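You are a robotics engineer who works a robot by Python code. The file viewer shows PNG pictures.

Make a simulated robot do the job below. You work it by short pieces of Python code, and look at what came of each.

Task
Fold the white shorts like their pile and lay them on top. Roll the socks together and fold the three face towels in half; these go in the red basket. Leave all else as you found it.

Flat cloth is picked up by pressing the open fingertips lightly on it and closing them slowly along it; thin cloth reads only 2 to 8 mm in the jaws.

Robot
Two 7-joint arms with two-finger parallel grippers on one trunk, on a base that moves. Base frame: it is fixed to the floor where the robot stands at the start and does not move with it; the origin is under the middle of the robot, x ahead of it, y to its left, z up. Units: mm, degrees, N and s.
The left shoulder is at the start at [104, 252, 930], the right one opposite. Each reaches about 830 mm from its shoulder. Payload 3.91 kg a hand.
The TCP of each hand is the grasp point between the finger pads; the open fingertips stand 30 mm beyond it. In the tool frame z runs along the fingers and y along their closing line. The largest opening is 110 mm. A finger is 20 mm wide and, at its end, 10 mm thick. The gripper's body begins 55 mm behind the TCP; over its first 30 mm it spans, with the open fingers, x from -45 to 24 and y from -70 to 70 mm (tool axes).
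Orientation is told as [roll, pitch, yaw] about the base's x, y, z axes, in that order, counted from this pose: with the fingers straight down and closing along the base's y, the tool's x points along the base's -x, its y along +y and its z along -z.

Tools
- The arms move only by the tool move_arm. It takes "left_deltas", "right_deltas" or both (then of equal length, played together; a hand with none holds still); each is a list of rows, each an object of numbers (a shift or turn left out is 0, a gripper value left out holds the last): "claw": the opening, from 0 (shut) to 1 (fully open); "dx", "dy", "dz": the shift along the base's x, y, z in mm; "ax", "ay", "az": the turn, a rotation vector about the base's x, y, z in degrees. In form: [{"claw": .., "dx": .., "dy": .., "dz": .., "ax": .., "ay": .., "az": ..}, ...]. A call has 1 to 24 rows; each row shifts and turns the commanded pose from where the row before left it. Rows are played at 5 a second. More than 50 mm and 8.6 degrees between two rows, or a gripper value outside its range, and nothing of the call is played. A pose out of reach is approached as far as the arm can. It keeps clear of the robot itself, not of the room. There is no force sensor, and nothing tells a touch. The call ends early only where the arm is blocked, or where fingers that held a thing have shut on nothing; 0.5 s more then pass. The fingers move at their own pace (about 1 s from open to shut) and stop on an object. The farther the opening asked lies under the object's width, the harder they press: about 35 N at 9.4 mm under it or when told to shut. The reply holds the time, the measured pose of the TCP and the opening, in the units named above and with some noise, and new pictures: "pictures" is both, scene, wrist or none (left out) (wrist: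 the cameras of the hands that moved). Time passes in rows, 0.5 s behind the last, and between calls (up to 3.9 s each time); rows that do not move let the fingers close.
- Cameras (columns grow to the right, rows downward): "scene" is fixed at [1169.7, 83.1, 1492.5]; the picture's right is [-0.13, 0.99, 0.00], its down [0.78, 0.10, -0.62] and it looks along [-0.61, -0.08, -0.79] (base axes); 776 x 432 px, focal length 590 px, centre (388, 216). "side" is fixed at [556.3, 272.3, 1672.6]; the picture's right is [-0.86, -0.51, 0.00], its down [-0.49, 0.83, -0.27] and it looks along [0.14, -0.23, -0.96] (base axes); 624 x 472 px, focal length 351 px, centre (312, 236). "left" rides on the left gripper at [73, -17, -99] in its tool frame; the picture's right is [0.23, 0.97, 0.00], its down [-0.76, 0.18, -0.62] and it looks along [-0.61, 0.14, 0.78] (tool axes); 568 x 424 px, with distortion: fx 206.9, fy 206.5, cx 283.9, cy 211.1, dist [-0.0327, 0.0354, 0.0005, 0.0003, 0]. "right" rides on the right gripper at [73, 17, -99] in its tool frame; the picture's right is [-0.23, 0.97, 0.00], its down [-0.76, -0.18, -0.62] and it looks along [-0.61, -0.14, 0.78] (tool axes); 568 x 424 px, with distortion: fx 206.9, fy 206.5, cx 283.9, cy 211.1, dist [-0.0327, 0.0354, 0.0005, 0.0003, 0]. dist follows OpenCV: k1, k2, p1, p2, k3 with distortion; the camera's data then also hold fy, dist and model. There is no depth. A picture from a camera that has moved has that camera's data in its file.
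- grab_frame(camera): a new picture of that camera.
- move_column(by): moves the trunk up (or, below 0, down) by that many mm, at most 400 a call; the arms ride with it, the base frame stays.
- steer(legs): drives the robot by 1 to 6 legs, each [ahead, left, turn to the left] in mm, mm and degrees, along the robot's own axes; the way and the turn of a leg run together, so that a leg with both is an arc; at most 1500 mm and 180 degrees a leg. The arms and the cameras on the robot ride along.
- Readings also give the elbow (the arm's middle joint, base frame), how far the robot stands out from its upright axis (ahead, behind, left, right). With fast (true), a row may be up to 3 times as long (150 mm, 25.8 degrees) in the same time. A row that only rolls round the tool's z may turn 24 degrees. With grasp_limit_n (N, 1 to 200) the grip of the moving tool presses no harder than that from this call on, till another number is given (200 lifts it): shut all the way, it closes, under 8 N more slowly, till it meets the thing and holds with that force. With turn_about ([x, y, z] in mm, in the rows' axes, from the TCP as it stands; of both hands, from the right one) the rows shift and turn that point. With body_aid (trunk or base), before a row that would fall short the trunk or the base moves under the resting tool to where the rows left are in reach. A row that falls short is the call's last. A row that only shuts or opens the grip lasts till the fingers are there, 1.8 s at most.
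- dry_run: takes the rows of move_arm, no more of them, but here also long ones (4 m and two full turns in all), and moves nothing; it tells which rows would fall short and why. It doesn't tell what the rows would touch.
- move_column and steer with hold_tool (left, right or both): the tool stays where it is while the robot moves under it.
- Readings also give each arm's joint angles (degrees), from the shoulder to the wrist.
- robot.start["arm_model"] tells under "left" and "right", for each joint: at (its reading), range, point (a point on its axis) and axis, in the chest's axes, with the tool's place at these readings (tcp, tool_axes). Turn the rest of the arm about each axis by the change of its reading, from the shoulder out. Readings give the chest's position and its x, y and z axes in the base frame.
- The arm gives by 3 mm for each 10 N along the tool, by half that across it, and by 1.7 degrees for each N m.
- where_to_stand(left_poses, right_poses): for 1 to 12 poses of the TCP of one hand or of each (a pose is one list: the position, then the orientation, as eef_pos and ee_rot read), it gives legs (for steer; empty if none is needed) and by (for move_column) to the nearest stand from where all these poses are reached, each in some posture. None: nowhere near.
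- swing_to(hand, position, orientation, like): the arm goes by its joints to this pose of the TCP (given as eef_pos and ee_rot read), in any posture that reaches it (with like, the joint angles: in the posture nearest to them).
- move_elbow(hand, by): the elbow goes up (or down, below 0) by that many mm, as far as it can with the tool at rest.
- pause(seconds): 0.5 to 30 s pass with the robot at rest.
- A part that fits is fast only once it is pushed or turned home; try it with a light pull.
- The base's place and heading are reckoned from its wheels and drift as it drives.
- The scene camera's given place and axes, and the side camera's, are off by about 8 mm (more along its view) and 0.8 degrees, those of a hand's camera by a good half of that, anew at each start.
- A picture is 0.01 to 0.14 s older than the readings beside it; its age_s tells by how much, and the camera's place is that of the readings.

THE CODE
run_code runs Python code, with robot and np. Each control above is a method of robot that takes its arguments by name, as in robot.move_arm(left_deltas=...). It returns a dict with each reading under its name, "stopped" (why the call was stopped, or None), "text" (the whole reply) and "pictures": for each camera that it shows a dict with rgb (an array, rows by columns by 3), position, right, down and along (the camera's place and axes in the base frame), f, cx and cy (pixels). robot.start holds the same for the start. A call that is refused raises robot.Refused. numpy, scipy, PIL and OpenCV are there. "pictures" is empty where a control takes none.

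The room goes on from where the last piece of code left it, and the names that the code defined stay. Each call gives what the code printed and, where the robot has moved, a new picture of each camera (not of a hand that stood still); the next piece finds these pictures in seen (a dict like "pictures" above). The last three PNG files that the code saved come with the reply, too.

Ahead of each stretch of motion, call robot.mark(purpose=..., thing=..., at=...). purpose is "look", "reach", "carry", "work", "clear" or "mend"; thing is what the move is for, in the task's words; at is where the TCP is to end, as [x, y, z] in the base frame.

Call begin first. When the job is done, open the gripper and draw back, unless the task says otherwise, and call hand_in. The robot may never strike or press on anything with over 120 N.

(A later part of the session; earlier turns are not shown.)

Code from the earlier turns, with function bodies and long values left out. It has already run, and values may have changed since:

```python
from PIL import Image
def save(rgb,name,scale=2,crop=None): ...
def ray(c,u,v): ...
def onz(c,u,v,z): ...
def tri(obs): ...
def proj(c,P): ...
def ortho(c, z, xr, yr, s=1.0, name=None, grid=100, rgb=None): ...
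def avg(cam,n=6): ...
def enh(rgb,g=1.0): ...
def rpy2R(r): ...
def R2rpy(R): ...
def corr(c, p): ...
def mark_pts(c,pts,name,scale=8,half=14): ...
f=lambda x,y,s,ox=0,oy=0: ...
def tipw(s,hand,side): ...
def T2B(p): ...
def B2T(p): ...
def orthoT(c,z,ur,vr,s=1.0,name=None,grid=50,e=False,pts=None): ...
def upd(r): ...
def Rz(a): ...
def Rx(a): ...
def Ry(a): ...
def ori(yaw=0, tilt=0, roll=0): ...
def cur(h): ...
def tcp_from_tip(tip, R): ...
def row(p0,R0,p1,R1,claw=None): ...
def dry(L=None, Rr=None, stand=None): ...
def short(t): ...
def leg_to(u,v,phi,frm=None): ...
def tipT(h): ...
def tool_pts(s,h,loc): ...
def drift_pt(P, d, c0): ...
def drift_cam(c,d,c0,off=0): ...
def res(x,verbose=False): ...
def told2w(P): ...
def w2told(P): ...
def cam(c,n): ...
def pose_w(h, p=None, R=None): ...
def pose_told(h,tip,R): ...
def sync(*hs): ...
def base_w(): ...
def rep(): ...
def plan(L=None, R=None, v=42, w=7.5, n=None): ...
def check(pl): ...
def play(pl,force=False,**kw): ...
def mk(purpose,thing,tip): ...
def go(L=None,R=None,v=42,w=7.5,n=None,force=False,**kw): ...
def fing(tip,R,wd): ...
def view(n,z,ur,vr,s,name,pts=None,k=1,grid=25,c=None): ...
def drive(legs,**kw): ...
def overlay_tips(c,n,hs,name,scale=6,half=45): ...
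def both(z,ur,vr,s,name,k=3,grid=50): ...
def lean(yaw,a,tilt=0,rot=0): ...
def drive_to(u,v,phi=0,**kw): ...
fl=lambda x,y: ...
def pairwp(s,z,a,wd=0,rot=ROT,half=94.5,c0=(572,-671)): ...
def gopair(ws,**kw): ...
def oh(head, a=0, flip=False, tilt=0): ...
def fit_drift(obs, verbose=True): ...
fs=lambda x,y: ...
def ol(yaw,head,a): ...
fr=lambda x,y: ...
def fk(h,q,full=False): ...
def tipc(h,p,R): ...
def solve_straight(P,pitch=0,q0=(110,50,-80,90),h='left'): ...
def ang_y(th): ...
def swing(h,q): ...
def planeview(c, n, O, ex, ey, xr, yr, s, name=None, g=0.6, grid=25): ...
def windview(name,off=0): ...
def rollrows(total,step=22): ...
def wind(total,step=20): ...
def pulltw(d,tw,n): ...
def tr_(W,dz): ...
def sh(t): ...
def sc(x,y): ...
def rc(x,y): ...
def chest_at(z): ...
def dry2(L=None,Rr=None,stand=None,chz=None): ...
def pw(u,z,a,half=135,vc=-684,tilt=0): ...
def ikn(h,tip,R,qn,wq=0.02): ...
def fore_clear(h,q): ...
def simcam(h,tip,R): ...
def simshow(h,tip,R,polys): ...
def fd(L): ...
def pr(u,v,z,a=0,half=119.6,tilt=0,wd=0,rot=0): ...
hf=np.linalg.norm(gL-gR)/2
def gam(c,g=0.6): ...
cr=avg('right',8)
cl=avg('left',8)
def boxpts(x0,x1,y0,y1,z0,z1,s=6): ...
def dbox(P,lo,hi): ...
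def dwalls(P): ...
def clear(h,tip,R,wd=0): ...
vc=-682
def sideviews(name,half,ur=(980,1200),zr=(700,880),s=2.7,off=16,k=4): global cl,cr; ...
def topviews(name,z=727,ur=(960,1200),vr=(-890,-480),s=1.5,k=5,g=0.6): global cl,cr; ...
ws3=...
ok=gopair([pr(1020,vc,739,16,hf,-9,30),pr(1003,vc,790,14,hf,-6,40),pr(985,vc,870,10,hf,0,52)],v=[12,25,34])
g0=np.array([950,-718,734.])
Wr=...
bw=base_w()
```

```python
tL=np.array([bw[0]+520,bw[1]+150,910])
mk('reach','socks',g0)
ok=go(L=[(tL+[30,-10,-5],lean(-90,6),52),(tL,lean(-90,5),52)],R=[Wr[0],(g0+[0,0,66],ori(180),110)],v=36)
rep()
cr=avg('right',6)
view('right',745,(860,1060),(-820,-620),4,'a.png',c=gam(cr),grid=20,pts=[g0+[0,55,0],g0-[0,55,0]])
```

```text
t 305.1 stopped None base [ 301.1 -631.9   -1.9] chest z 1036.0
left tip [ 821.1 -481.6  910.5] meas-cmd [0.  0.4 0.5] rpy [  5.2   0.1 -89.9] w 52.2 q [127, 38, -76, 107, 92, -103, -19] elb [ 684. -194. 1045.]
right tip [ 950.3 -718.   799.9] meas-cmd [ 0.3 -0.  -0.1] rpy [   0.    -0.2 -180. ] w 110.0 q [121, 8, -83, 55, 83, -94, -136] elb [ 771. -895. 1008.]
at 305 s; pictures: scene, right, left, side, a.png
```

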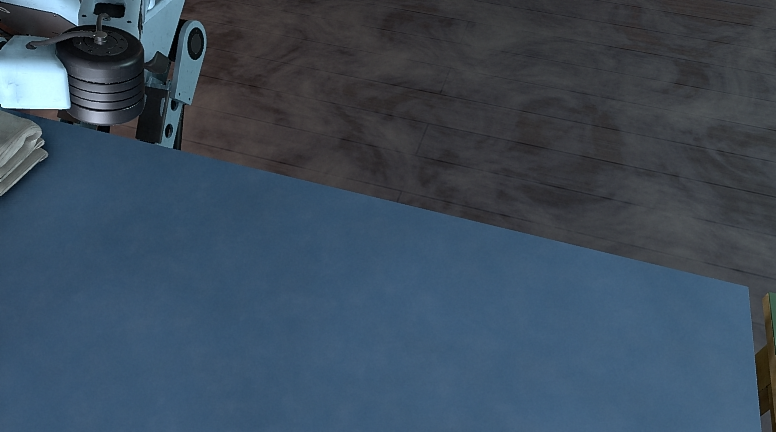

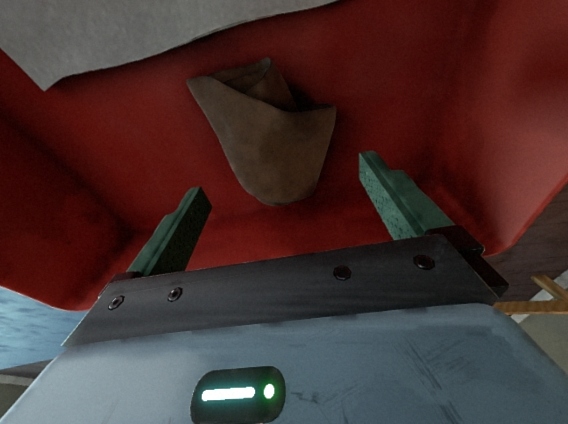

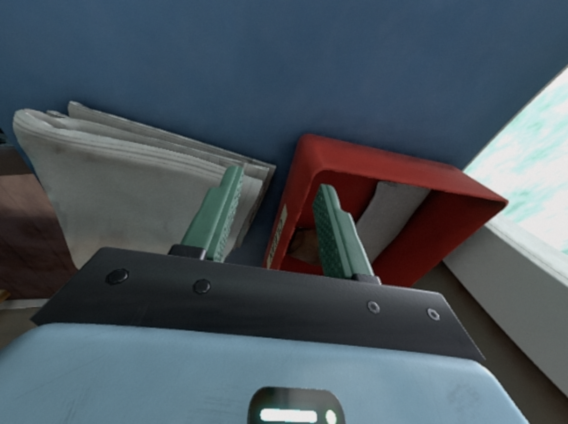

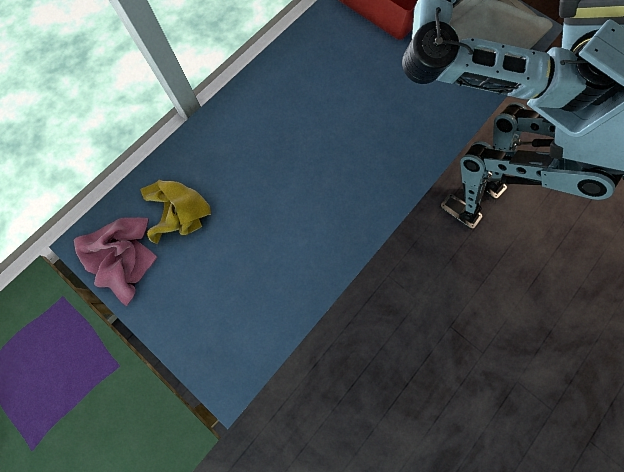

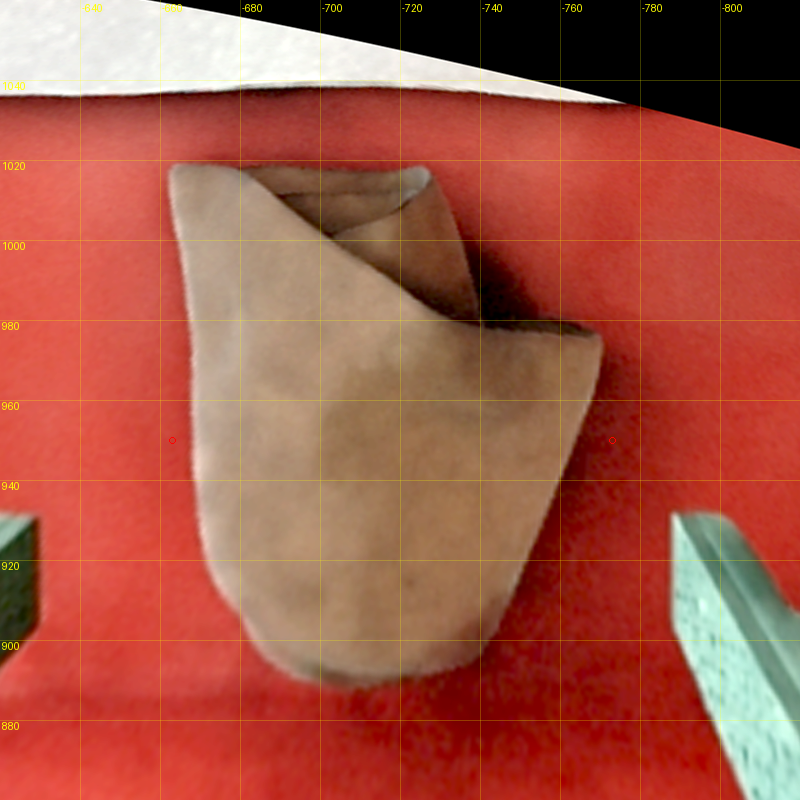

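```python
g0=np.array([951,-716.5,733.])
ok=go(R=[(g0,ori(178),110)],v=20)
if ok: ok=go(R=[(None,None,64)],n=[5])
rep()
cr=avg('right',5);Image.fromarray(enh(cr['rgb'],0.5)[20:300,120:460]).resize((1020,840),Image.LANCZOS).save('a.png')
```

```text
t 312.8 stopped None base [ 301.1 -631.9   -1.9] chest z 1034.4
left tip [ 821.2 -481.8  910.3] meas-cmd [0.2 0.2 0.3] rpy [  5.1   0.1 -89.9] w 52.2 q [127, 38, -76, 107, 92, -103, -19] elb [ 684. -194. 1044.]
right tip [ 950.8 -716.6  733.1] meas-cmd [-0.2 -0.1  0.1] rpy [ -0.2   0.1 178.1] w 64.2 q [116, 7, -86, 53, 82, -87, -134] elb [ 768. -891.  976.]
at 313 s; pictures: scene, right, side, a.png
```

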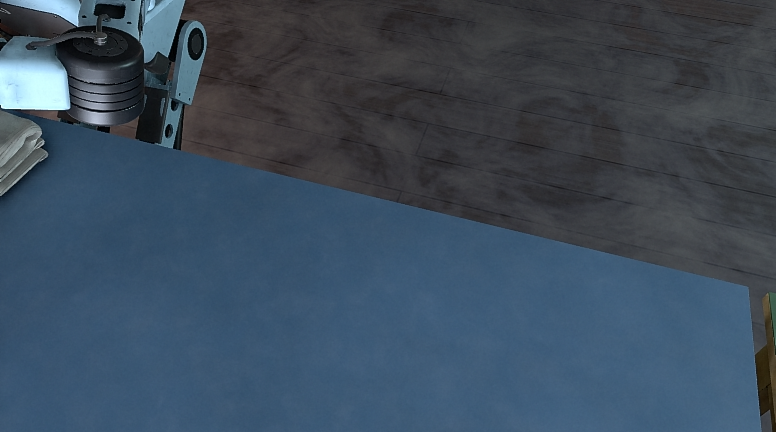

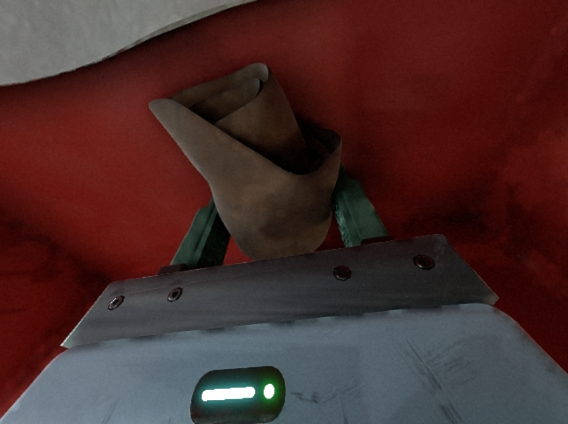

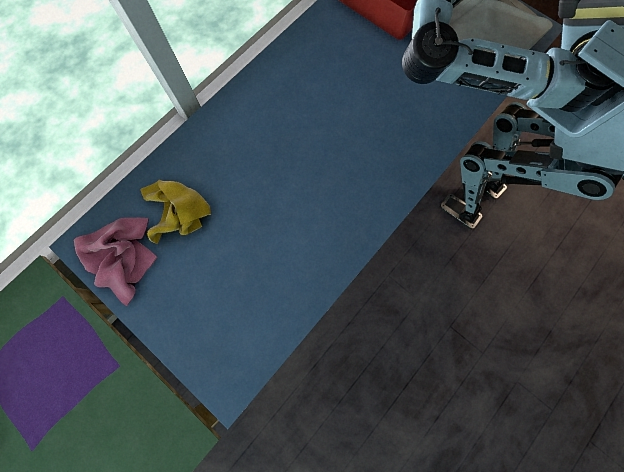

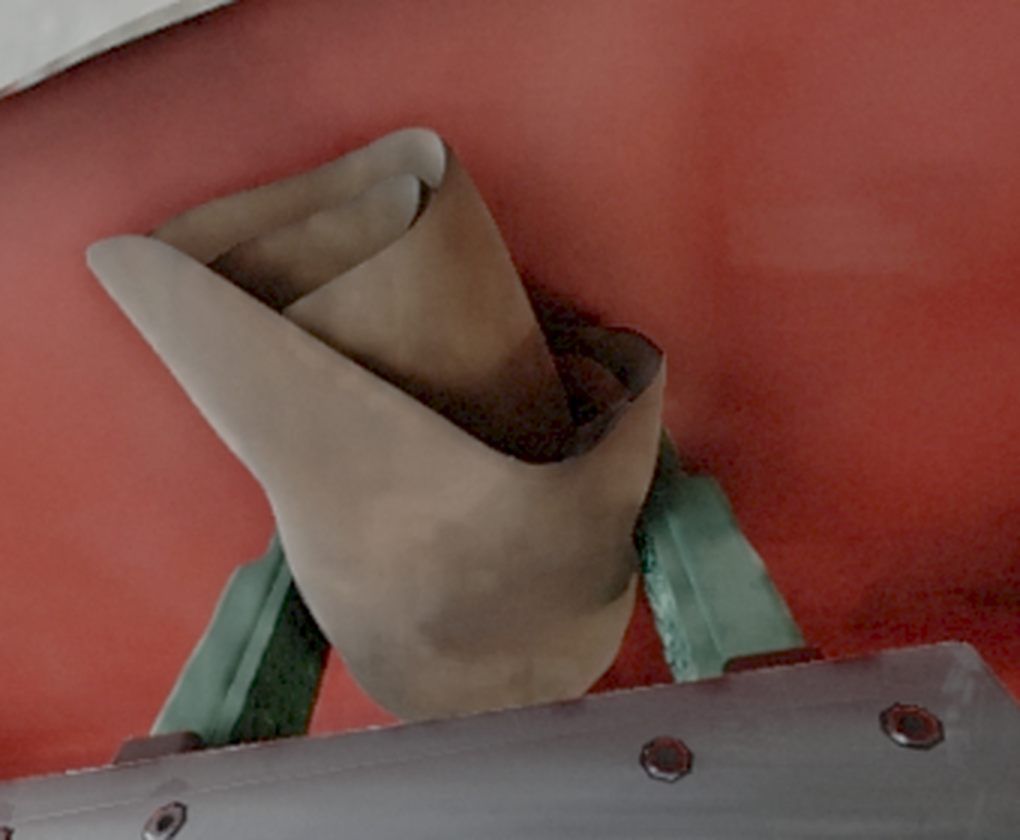

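```python
mk('carry','socks',(935,-672,744))
ok=go(R=[((953,-713,743),ori(168),60),((950,-695,744),ori(125),58),((934,-672,744),ori(84),58)],v=12,w=7)
rep()
cr=avg('right',5);Image.fromarray(enh(cr['rgb'],0.5)[20:300,120:460]).resize((1020,840),Image.LANCZOS).save('a.png')
```

```text
t 316.3 stopped None base [ 301.1 -631.9   -1.9] chest z 1034.8
left tip [ 821.2 -481.7  910.3] meas-cmd [0.2 0.3 0.3] rpy [  5.1   0.1 -89.9] w 52.2 q [127, 38, -76, 107, 92, -103, -19] elb [ 684. -194. 1045.]
right tip [ 933.9 -672.1  743.9] meas-cmd [-0.1 -0.1 -0.1] rpy [-0.1  0.2 84. ] w 58.2 q [115, 3, -83, 54, 79, -90, -35] elb [ 767. -867.  974.]
at 317 s; pictures: scene, right, side, a.png
```

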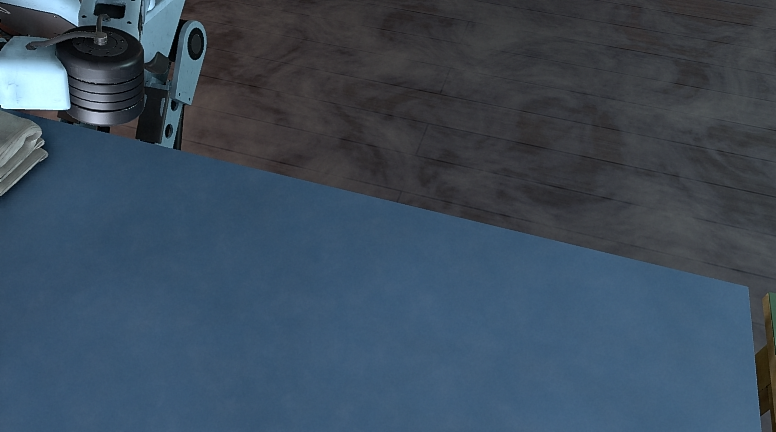

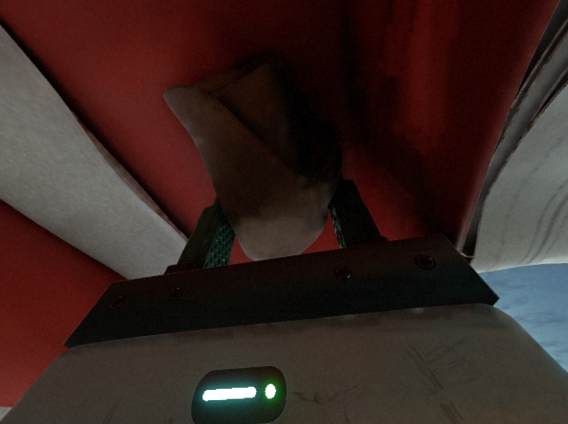

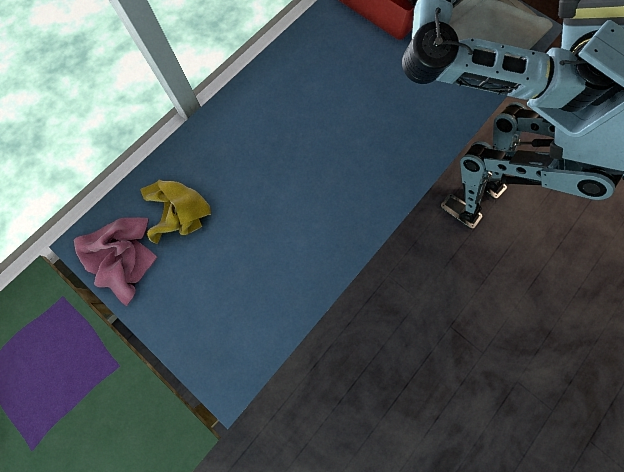

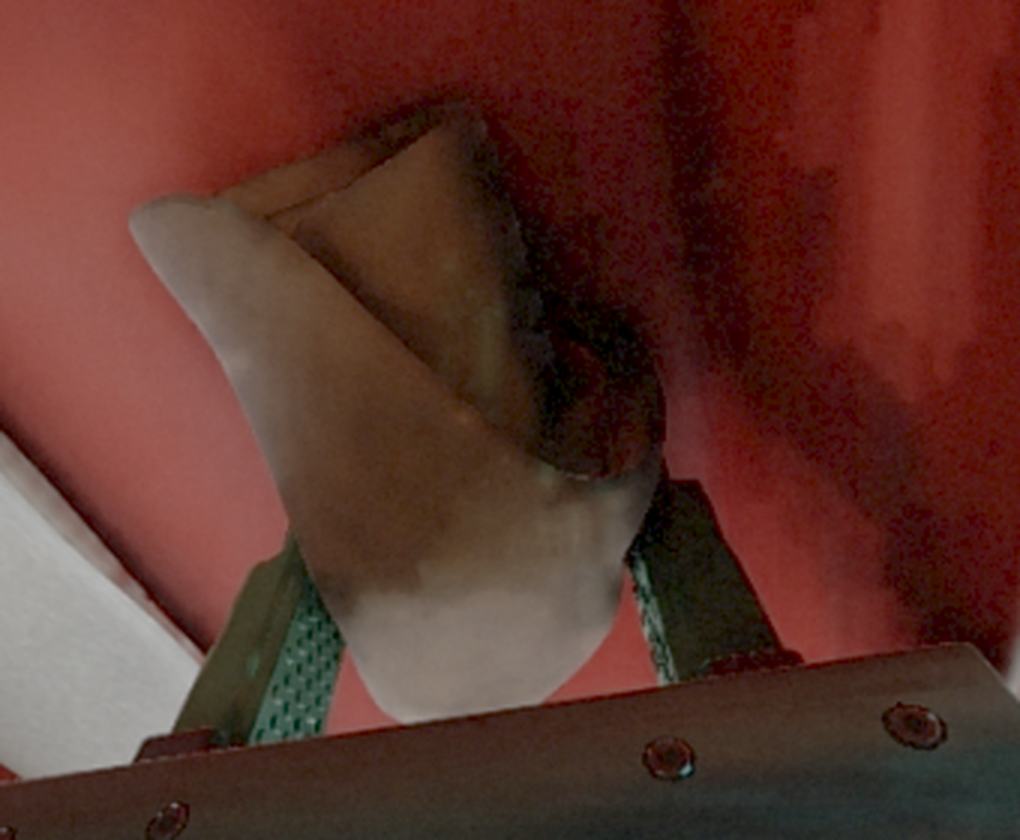

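```python
mk('clear','socks',(930,-700,880))
ok=go(R=[((948,-672,744),ori(84),92),((950,-676,810),ori(85),94),((935,-705,880),lean(90,5),70)],v=[10,18,34],n=[3,3,2])
rep()
topviews('a.png',z=745,ur=(860,1200))
```

```text
t 319.1 stopped None base [ 301.1 -631.9   -1.9] chest z 1034.1
left tip [ 821.2 -481.6  910.3] meas-cmd [0.2 0.3 0.3] rpy [  5.1   0.  -89.9] w 52.2 q [127, 38, -76, 107, 92, -103, -19] elb [ 684. -194. 1044.]
right tip [ 934.7 -705.4  879.8] meas-cmd [-0.3 -0.4 -0.2] rpy [-5.3  0.1 89.8] w 70.4 q [127, 11, -79, 66, 83, -98, -37] elb [ 771. -911. 1043.]
at 319 s; pictures: scene, right, side, a.png, w.png
```

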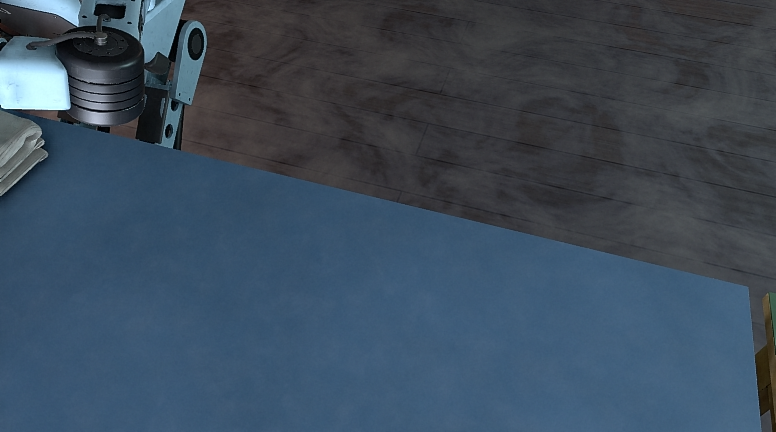

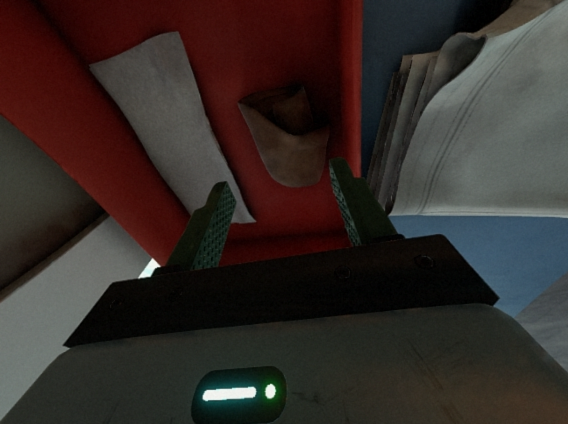

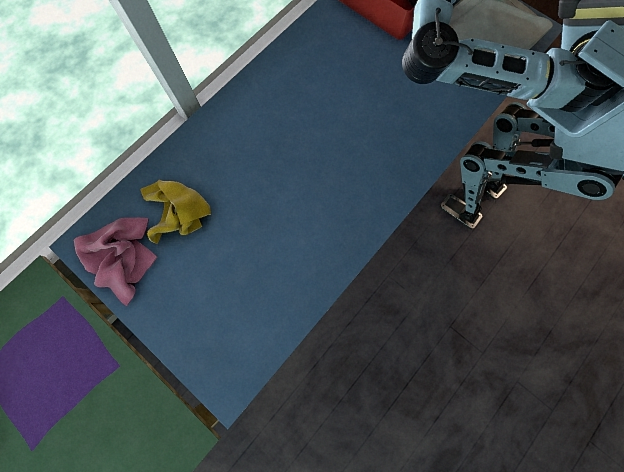

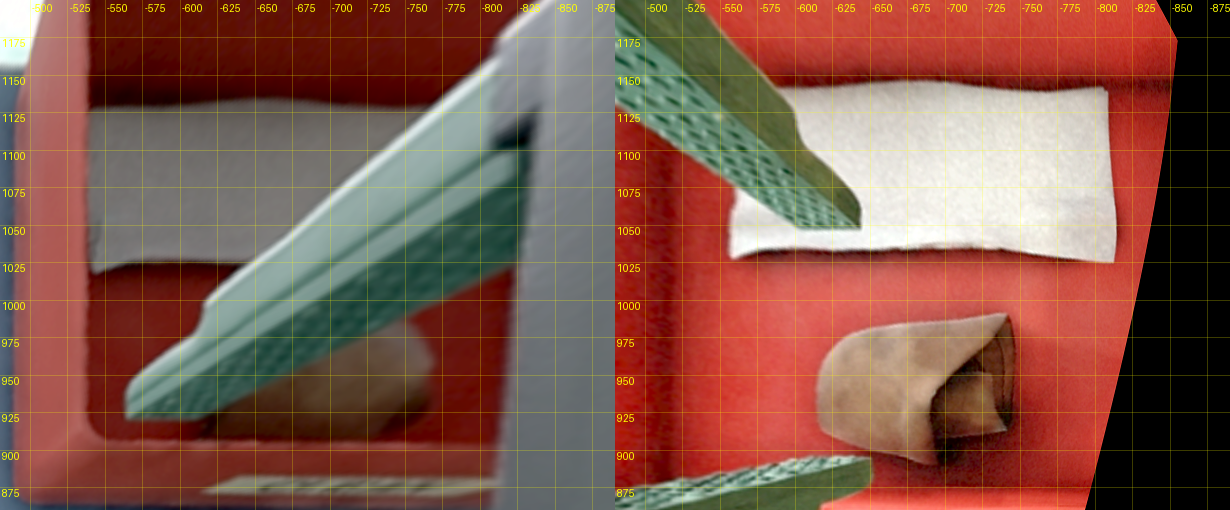

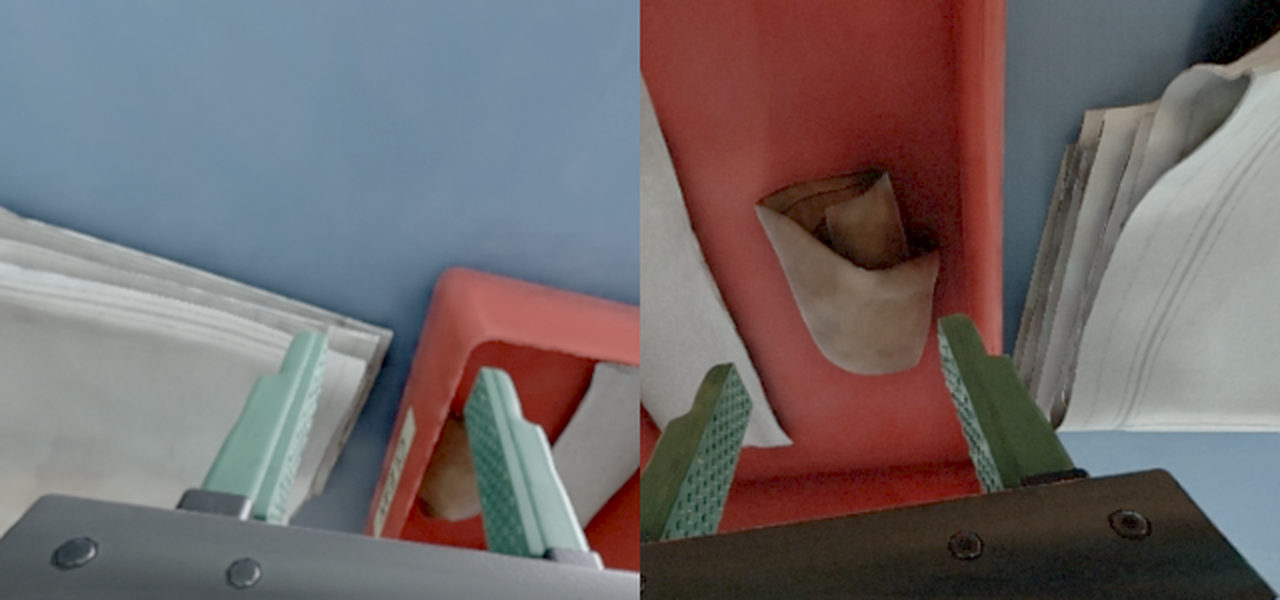

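```python
ROLL=[(892,-747,724),(988,-613,772)]
bw=base_w()
tR=np.array([bw[0]+512,bw[1]-165,910])
mk('reach','cream face towel',(695,1165,720))
ok=go(R=[(tR,lean(90,5),52)])
d1=Rz(-bw[2]/2)@np.array([195-bw[0],480,0])
if ok: drive([[float(d1[0]),float(d1[1]),float(-bw[2])],[0,1440,0]])
rep()
```

```text
t 337.3 stopped None base [ 207.6 1284.4   -1.8] chest z 1038.0
left tip [ 723.5 1434.2  910.2] meas-cmd [0. 0. 0.] rpy [  5.1   0.1 -89.9] w 52.2 q [127, 38, -76, 107, 92, -103, -19] elb [ 434. 1708. 1046.]
right tip [ 715.8 1119.1  909.8] meas-cmd [0. 0. 0.] rpy [-5.1  0.2 90. ] w 51.6 q [129, 35, -78, 105, 93, -102, -22] elb [ 484.  852. 1057.]
at 337 s; pictures: scene, right, left, side
```

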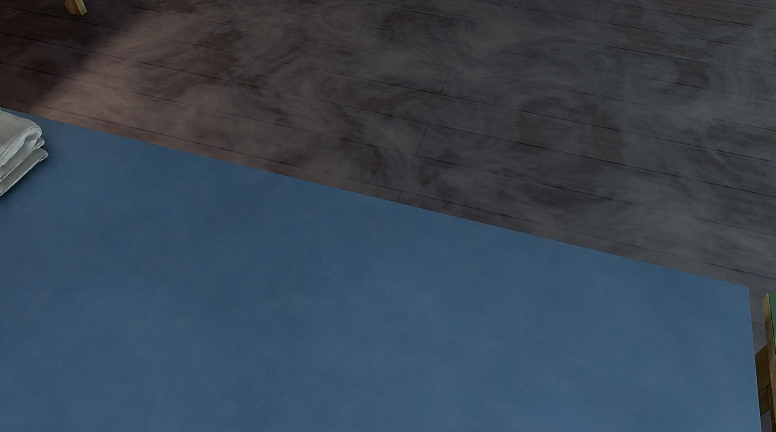

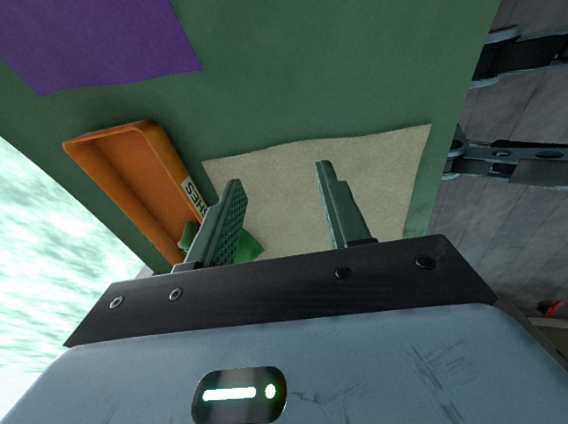

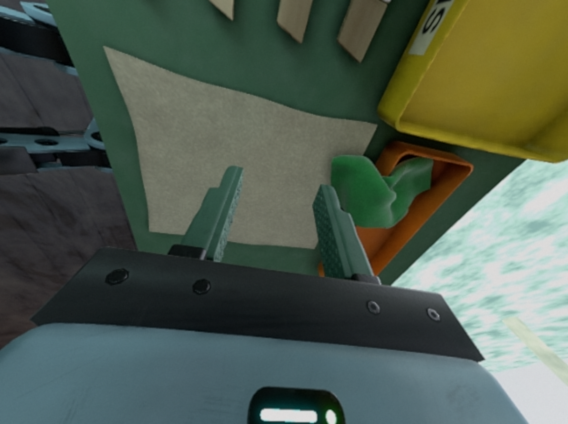

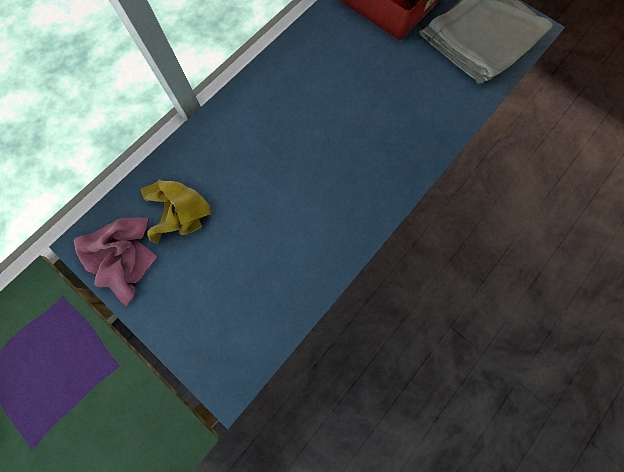

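```python
cr=avg('right',8);cl=avg('left',8)
I1=view('left',722,(440,1100),(1060,1600),1.15,None,c=cl,grid=50);I2=view('right',722,(440,1100),(980,1520),1.15,None,c=cr,grid=50)
Image.fromarray(np.hstack([I1,I2])).save('a.png')
Image.fromarray(np.hstack([enh(cl['rgb'],0.7)[110:250,300:480],enh(cr['rgb'],0.7)[150:290,130:310]])).resize((1440,560),Image.LANCZOS).save('w.png')
```

```text
at 337 s; pictures: a.png, w.png
```

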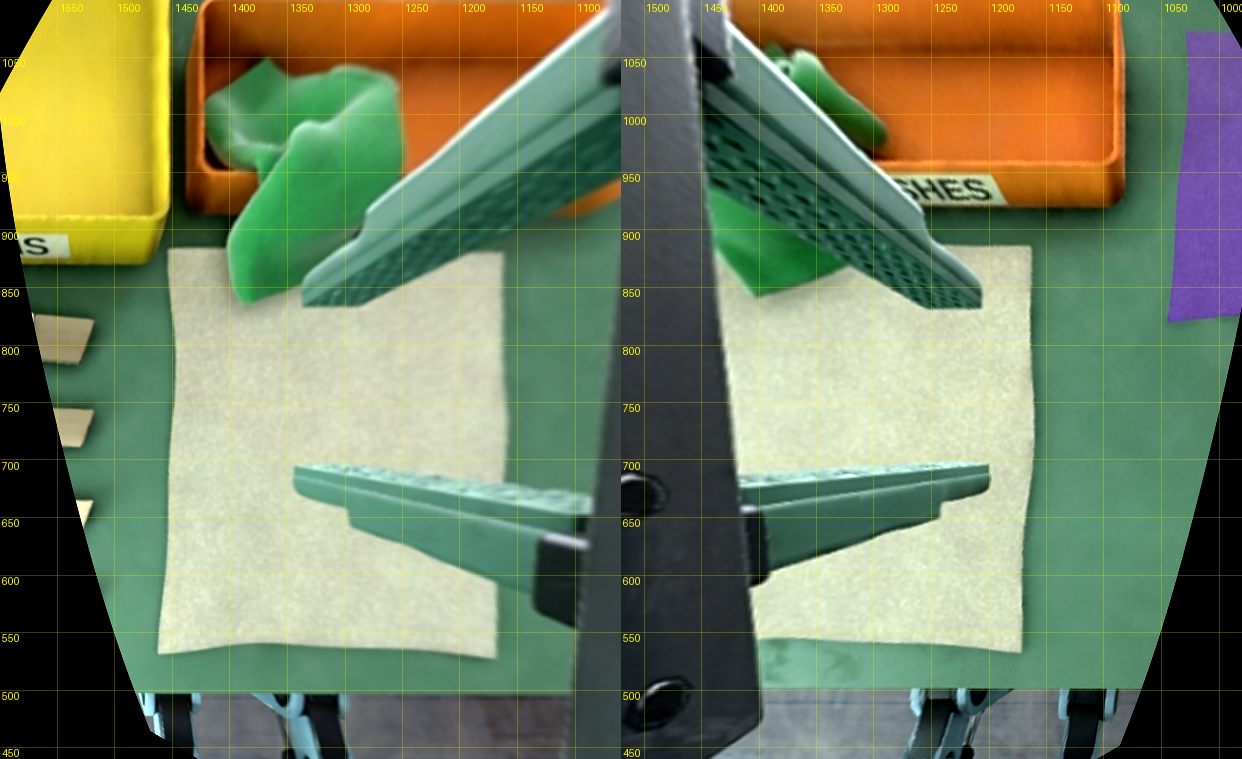

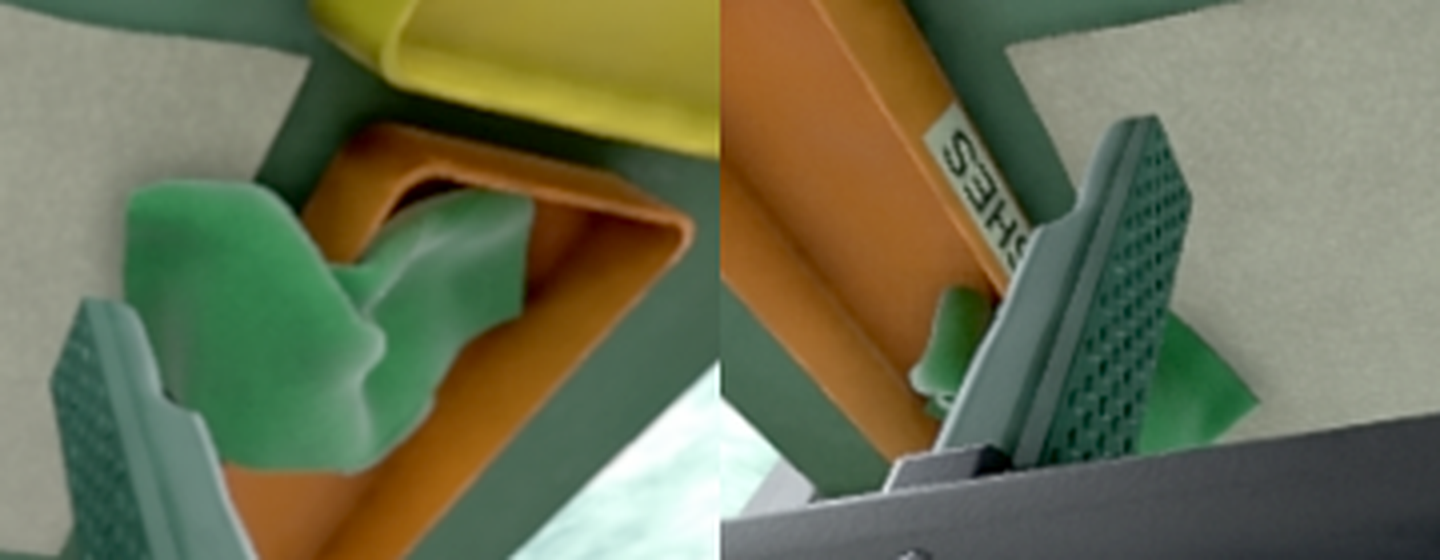

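```python
gL=np.array([709,1432,719.5]);gR=np.array([709.5,1179,719.7]);rt=0.1
mk('reach','cream face towel',gR)
ok=go(L=[(gL+[0,0,60],ori(-90+rt),52),(gL+[0,0,9],None,52),(gL,None,52)],R=[(gR+[0,0,60],ori(90+rt),52),(gR+[0,0,9],None,52),(gR,None,52)],n=[4,2,2])
rep()
cr=avg('right',5);cl=avg('left',5)
I1=view('left',722,(500,920),(1260,1520),2.0,None,c=cl,grid=25,pts=[gL,gR]);I2=view('right',722,(500,920),(1100,1360),2.0,None,c=cr,grid=25,pts=[gL,gR])
Image.fromarray(np.hstack([I1,I2])).save('a.png')
```

```text
t 339.2 stopped None base [ 207.6 1284.3   -1.8] chest z 1038.9
left tip [ 708.3 1432.   720.6] meas-cmd [-0.7 -0.   1.1] rpy [  0.1   0.1 -90. ] w 52.2 q [108, 39, -85, 106, 76, -88, -21] elb [ 423. 1709.  953.]
right tip [ 710.  1179.4  721.8] meas-cmd [0.5 0.4 2.1] rpy [-0.2  0.1 89.7] w 51.6 q [112, 26, -88, 99, 78, -88, -19] elb [498. 900. 960.]
at 339 s; pictures: scene, right, left, side, a.png
```

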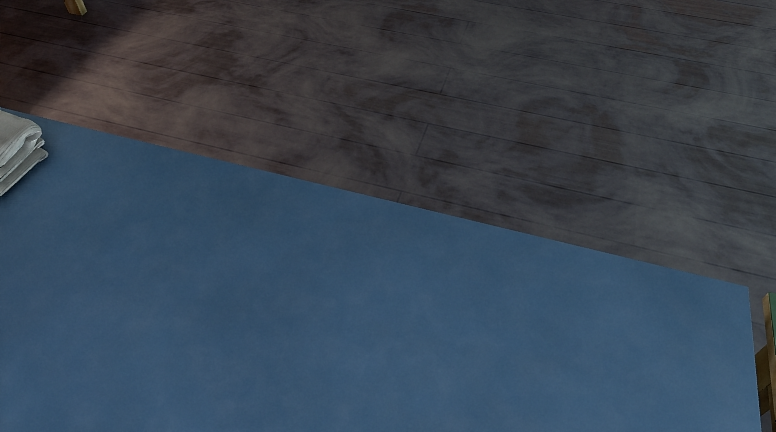

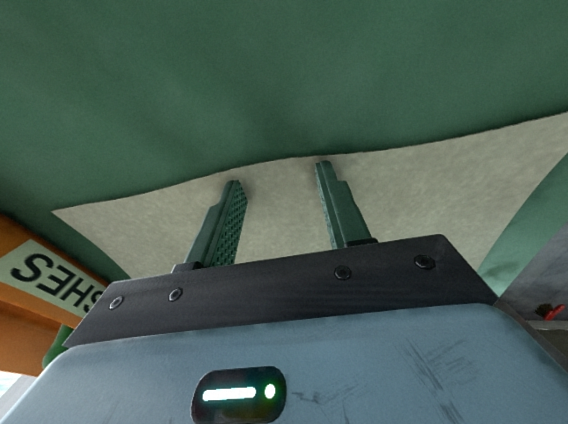

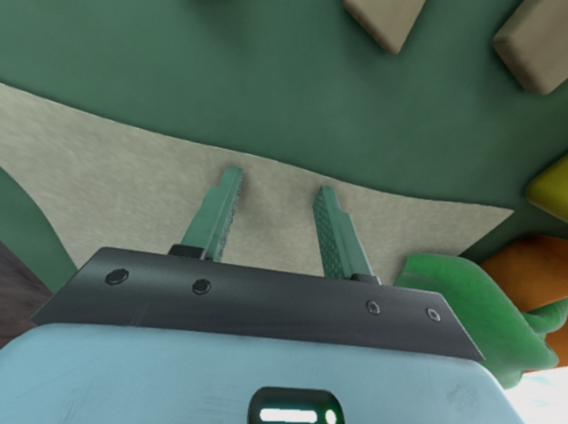

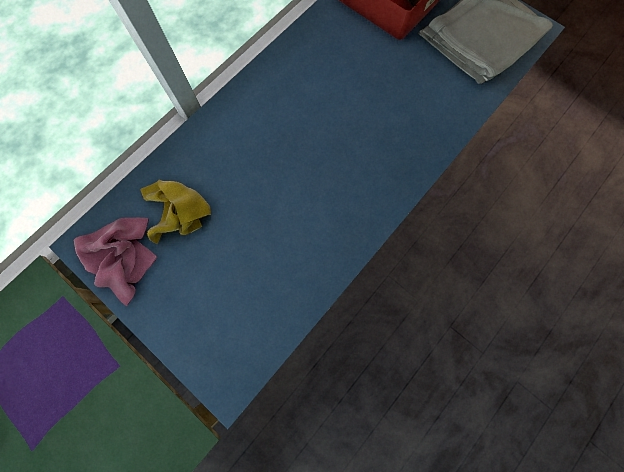

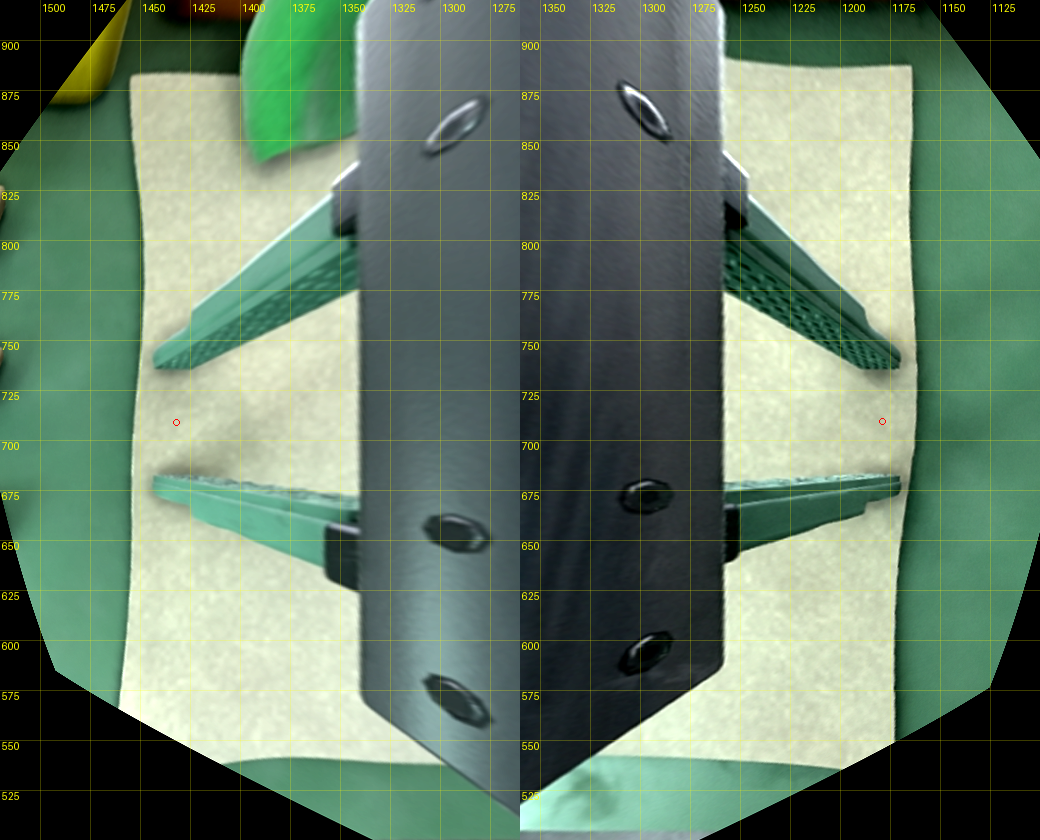

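```python
mk('work','cream face towel',gR)
ok=go(L=[(gL+[0,0,-1.3],None,52),(gL+[0,0,-0.8],None,0),(None,None,0)],R=[(gR+[0,0,-0.5],None,52),(gR,None,0),(None,None,0)],n=[1,8,1])
rep()
cr=avg('right',5);cl=avg('left',5)
I1=view('left',722,(500,920),(1260,1520),2.0,None,c=cl,grid=25,pts=[gL,gR]);I2=view('right',722,(500,920),(1100,1360),2.0,None,c=cr,grid=25,pts=[gL,gR])
Image.fromarray(np.hstack([I1,I2])).save('a.png')
```

```text
t 342.7 stopped None base [ 207.6 1284.3   -1.8] chest z 1037.7
left tip [ 707.3 1432.4  720.5] meas-cmd [-1.7  0.4  1.8] rpy [ -0.4   0.2 -89.9] w 0.0 q [109, 39, -86, 106, 78, -88, -21] elb [ 425. 1708.  956.]
right tip [ 709.2 1179.   721.6] meas-cmd [-0.3  0.   1.9] rpy [-0.3  0.  90.3] w 0.0 q [112, 27, -89, 99, 79, -87, -19] elb [499. 899. 963.]
at 343 s; pictures: scene, right, left, side, a.png
```

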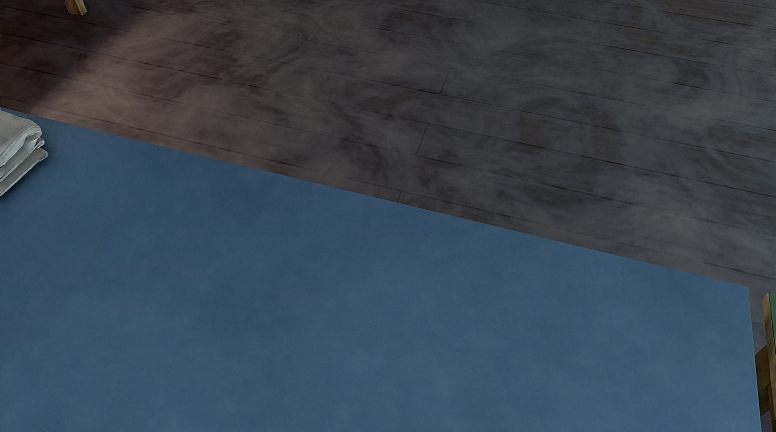

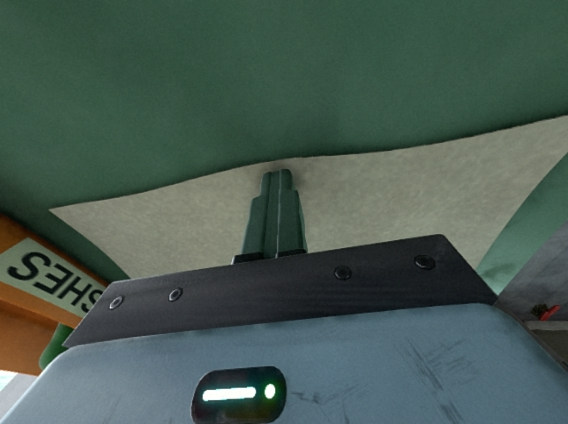

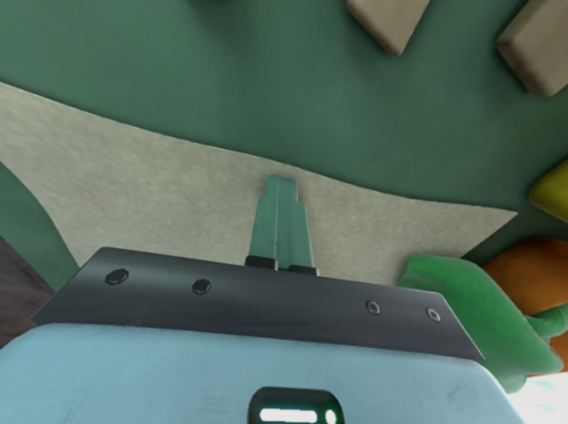

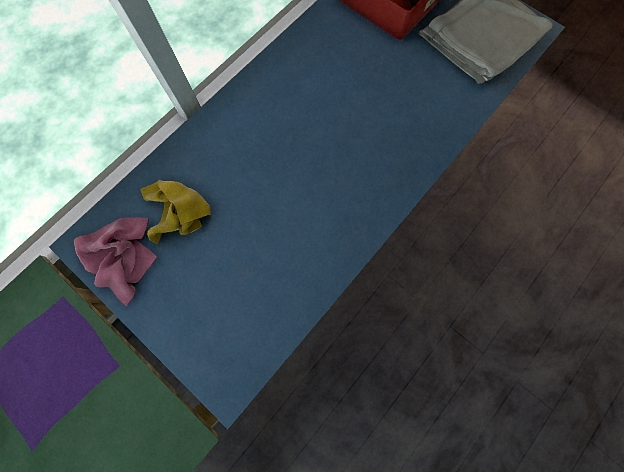

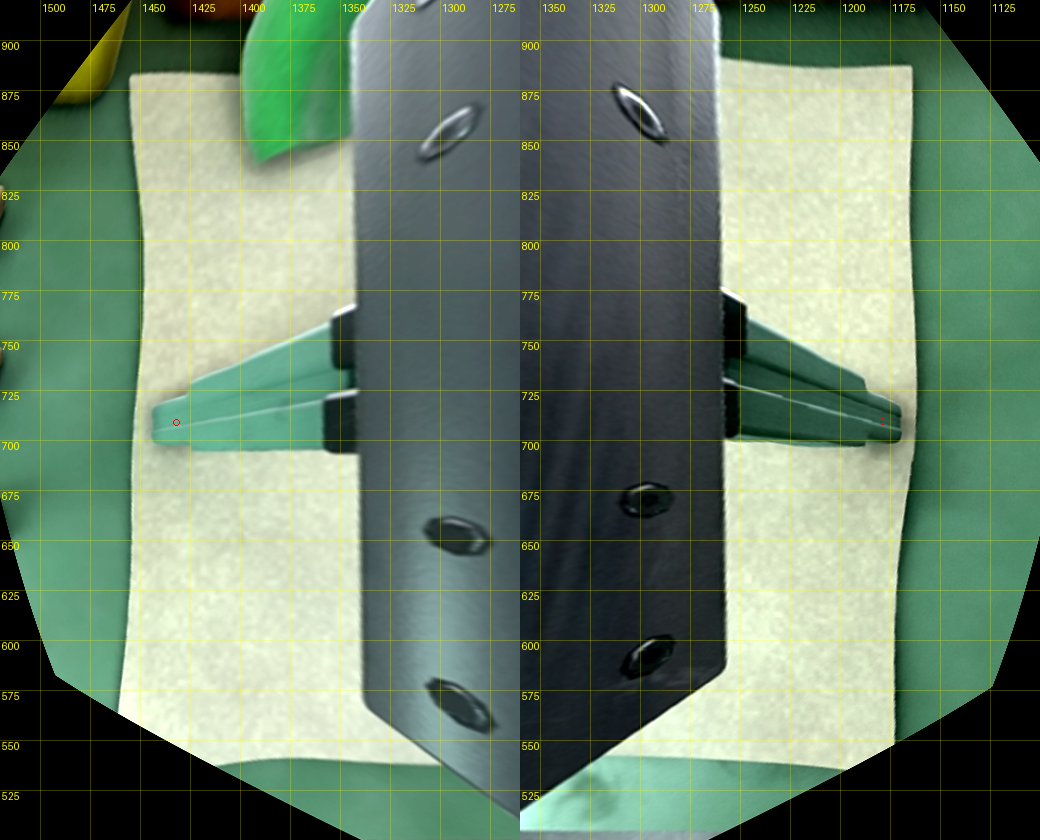

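```python
cr=avg('right',16);cl=avg('left',16)
def st(a):
    a=a.astype(float);lo,hi=np.percentile(a,0.5),np.percentile(a,99.7);return (np.clip((a-lo)/(hi-lo),0,1)*255).astype(np.uint8)
Image.fromarray(np.hstack([st(cl['rgb'][135:225,225:345]),st(cr['rgb'][130:220,220:340])])).resize((1440,540),Image.LANCZOS).save('a.png')
Image.fromarray(st(cl['rgb'][150:400,380:568])).resize((752,1000),Image.LANCZOS).save('b.png')
Image.fromarray(st(cr['rgb'][80:320,0:568])).resize((1420,600),Image.LANCZOS).save('c.png')
```

```text
at 343 s; pictures: a.png, b.png, c.png
```

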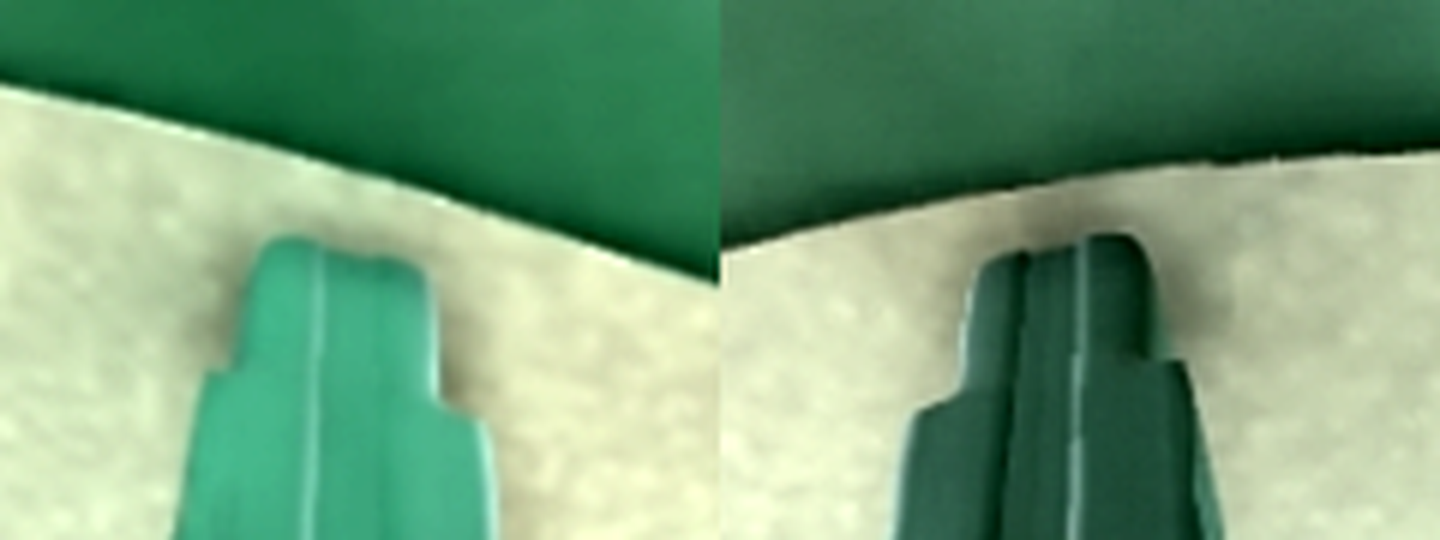

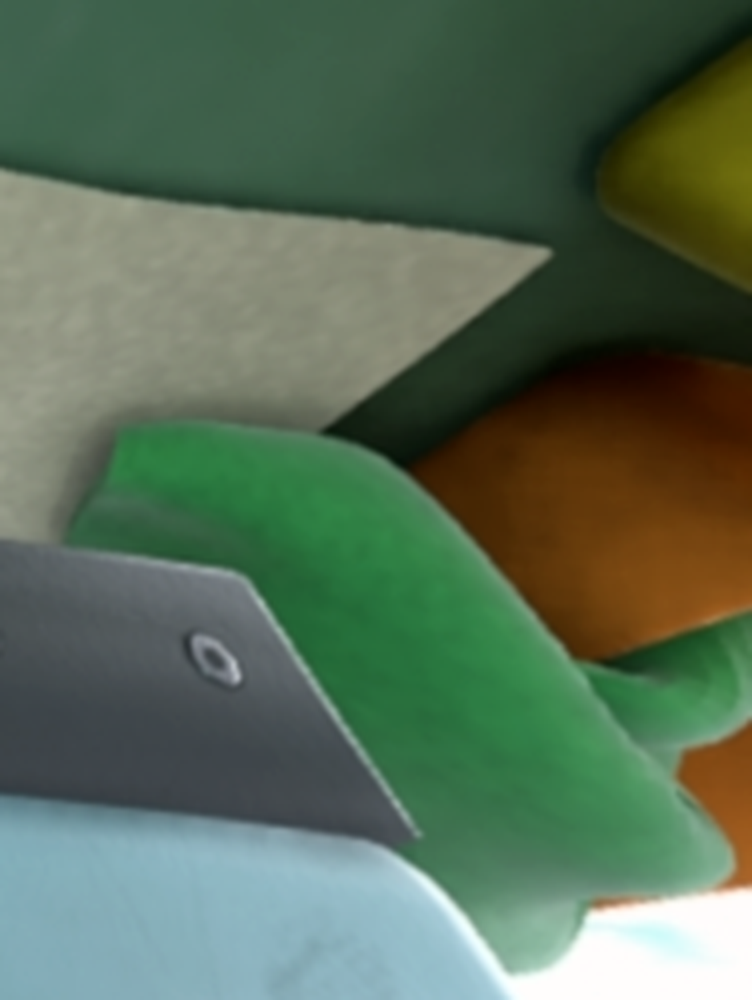

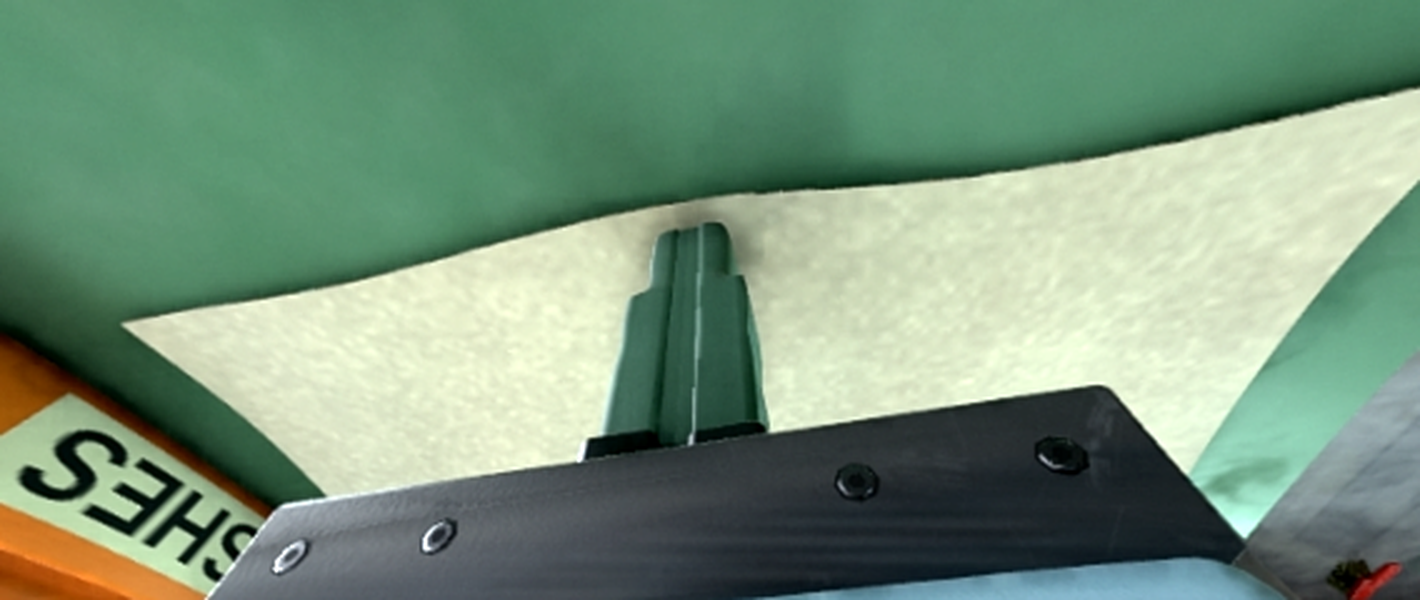

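```python
mk('mend','cream face towel',gR+[-12,0,0])
ok=go(L=[(gL+[-12,0,-1.2],None,0)],R=[(gR+[-12,0,-0.6],None,0)],n=[3])
rep()
cr=avg('right',5);cl=avg('left',5)
I1=view('left',722,(500,920),(1260,1520),2.0,None,c=cl,grid=25,pts=[gL,gR]);I2=view('right',722,(500,920),(1100,1360),2.0,None,c=cr,grid=25,pts=[gL,gR])
Image.fromarray(np.hstack([I1,I2])).save('a.png')
```

```text
t 343.7 stopped None base [ 207.7 1284.3   -1.8] chest z 1037.8
left tip [ 699.1 1432.4  720.4] meas-cmd [2.1 0.4 2.1] rpy [  0.2   0.1 -90. ] w 0.0 q [109, 40, -86, 109, 77, -88, -19] elb [ 421. 1713.  955.]
right tip [ 699.7 1179.2  721.6] meas-cmd [2.2 0.2 2.5] rpy [-0.4  0.  90. ] w 0.0 q [112, 27, -89, 102, 78, -88, -17] elb [498. 895. 962.]
at 344 s; pictures: scene, right, left, side, a.png
```

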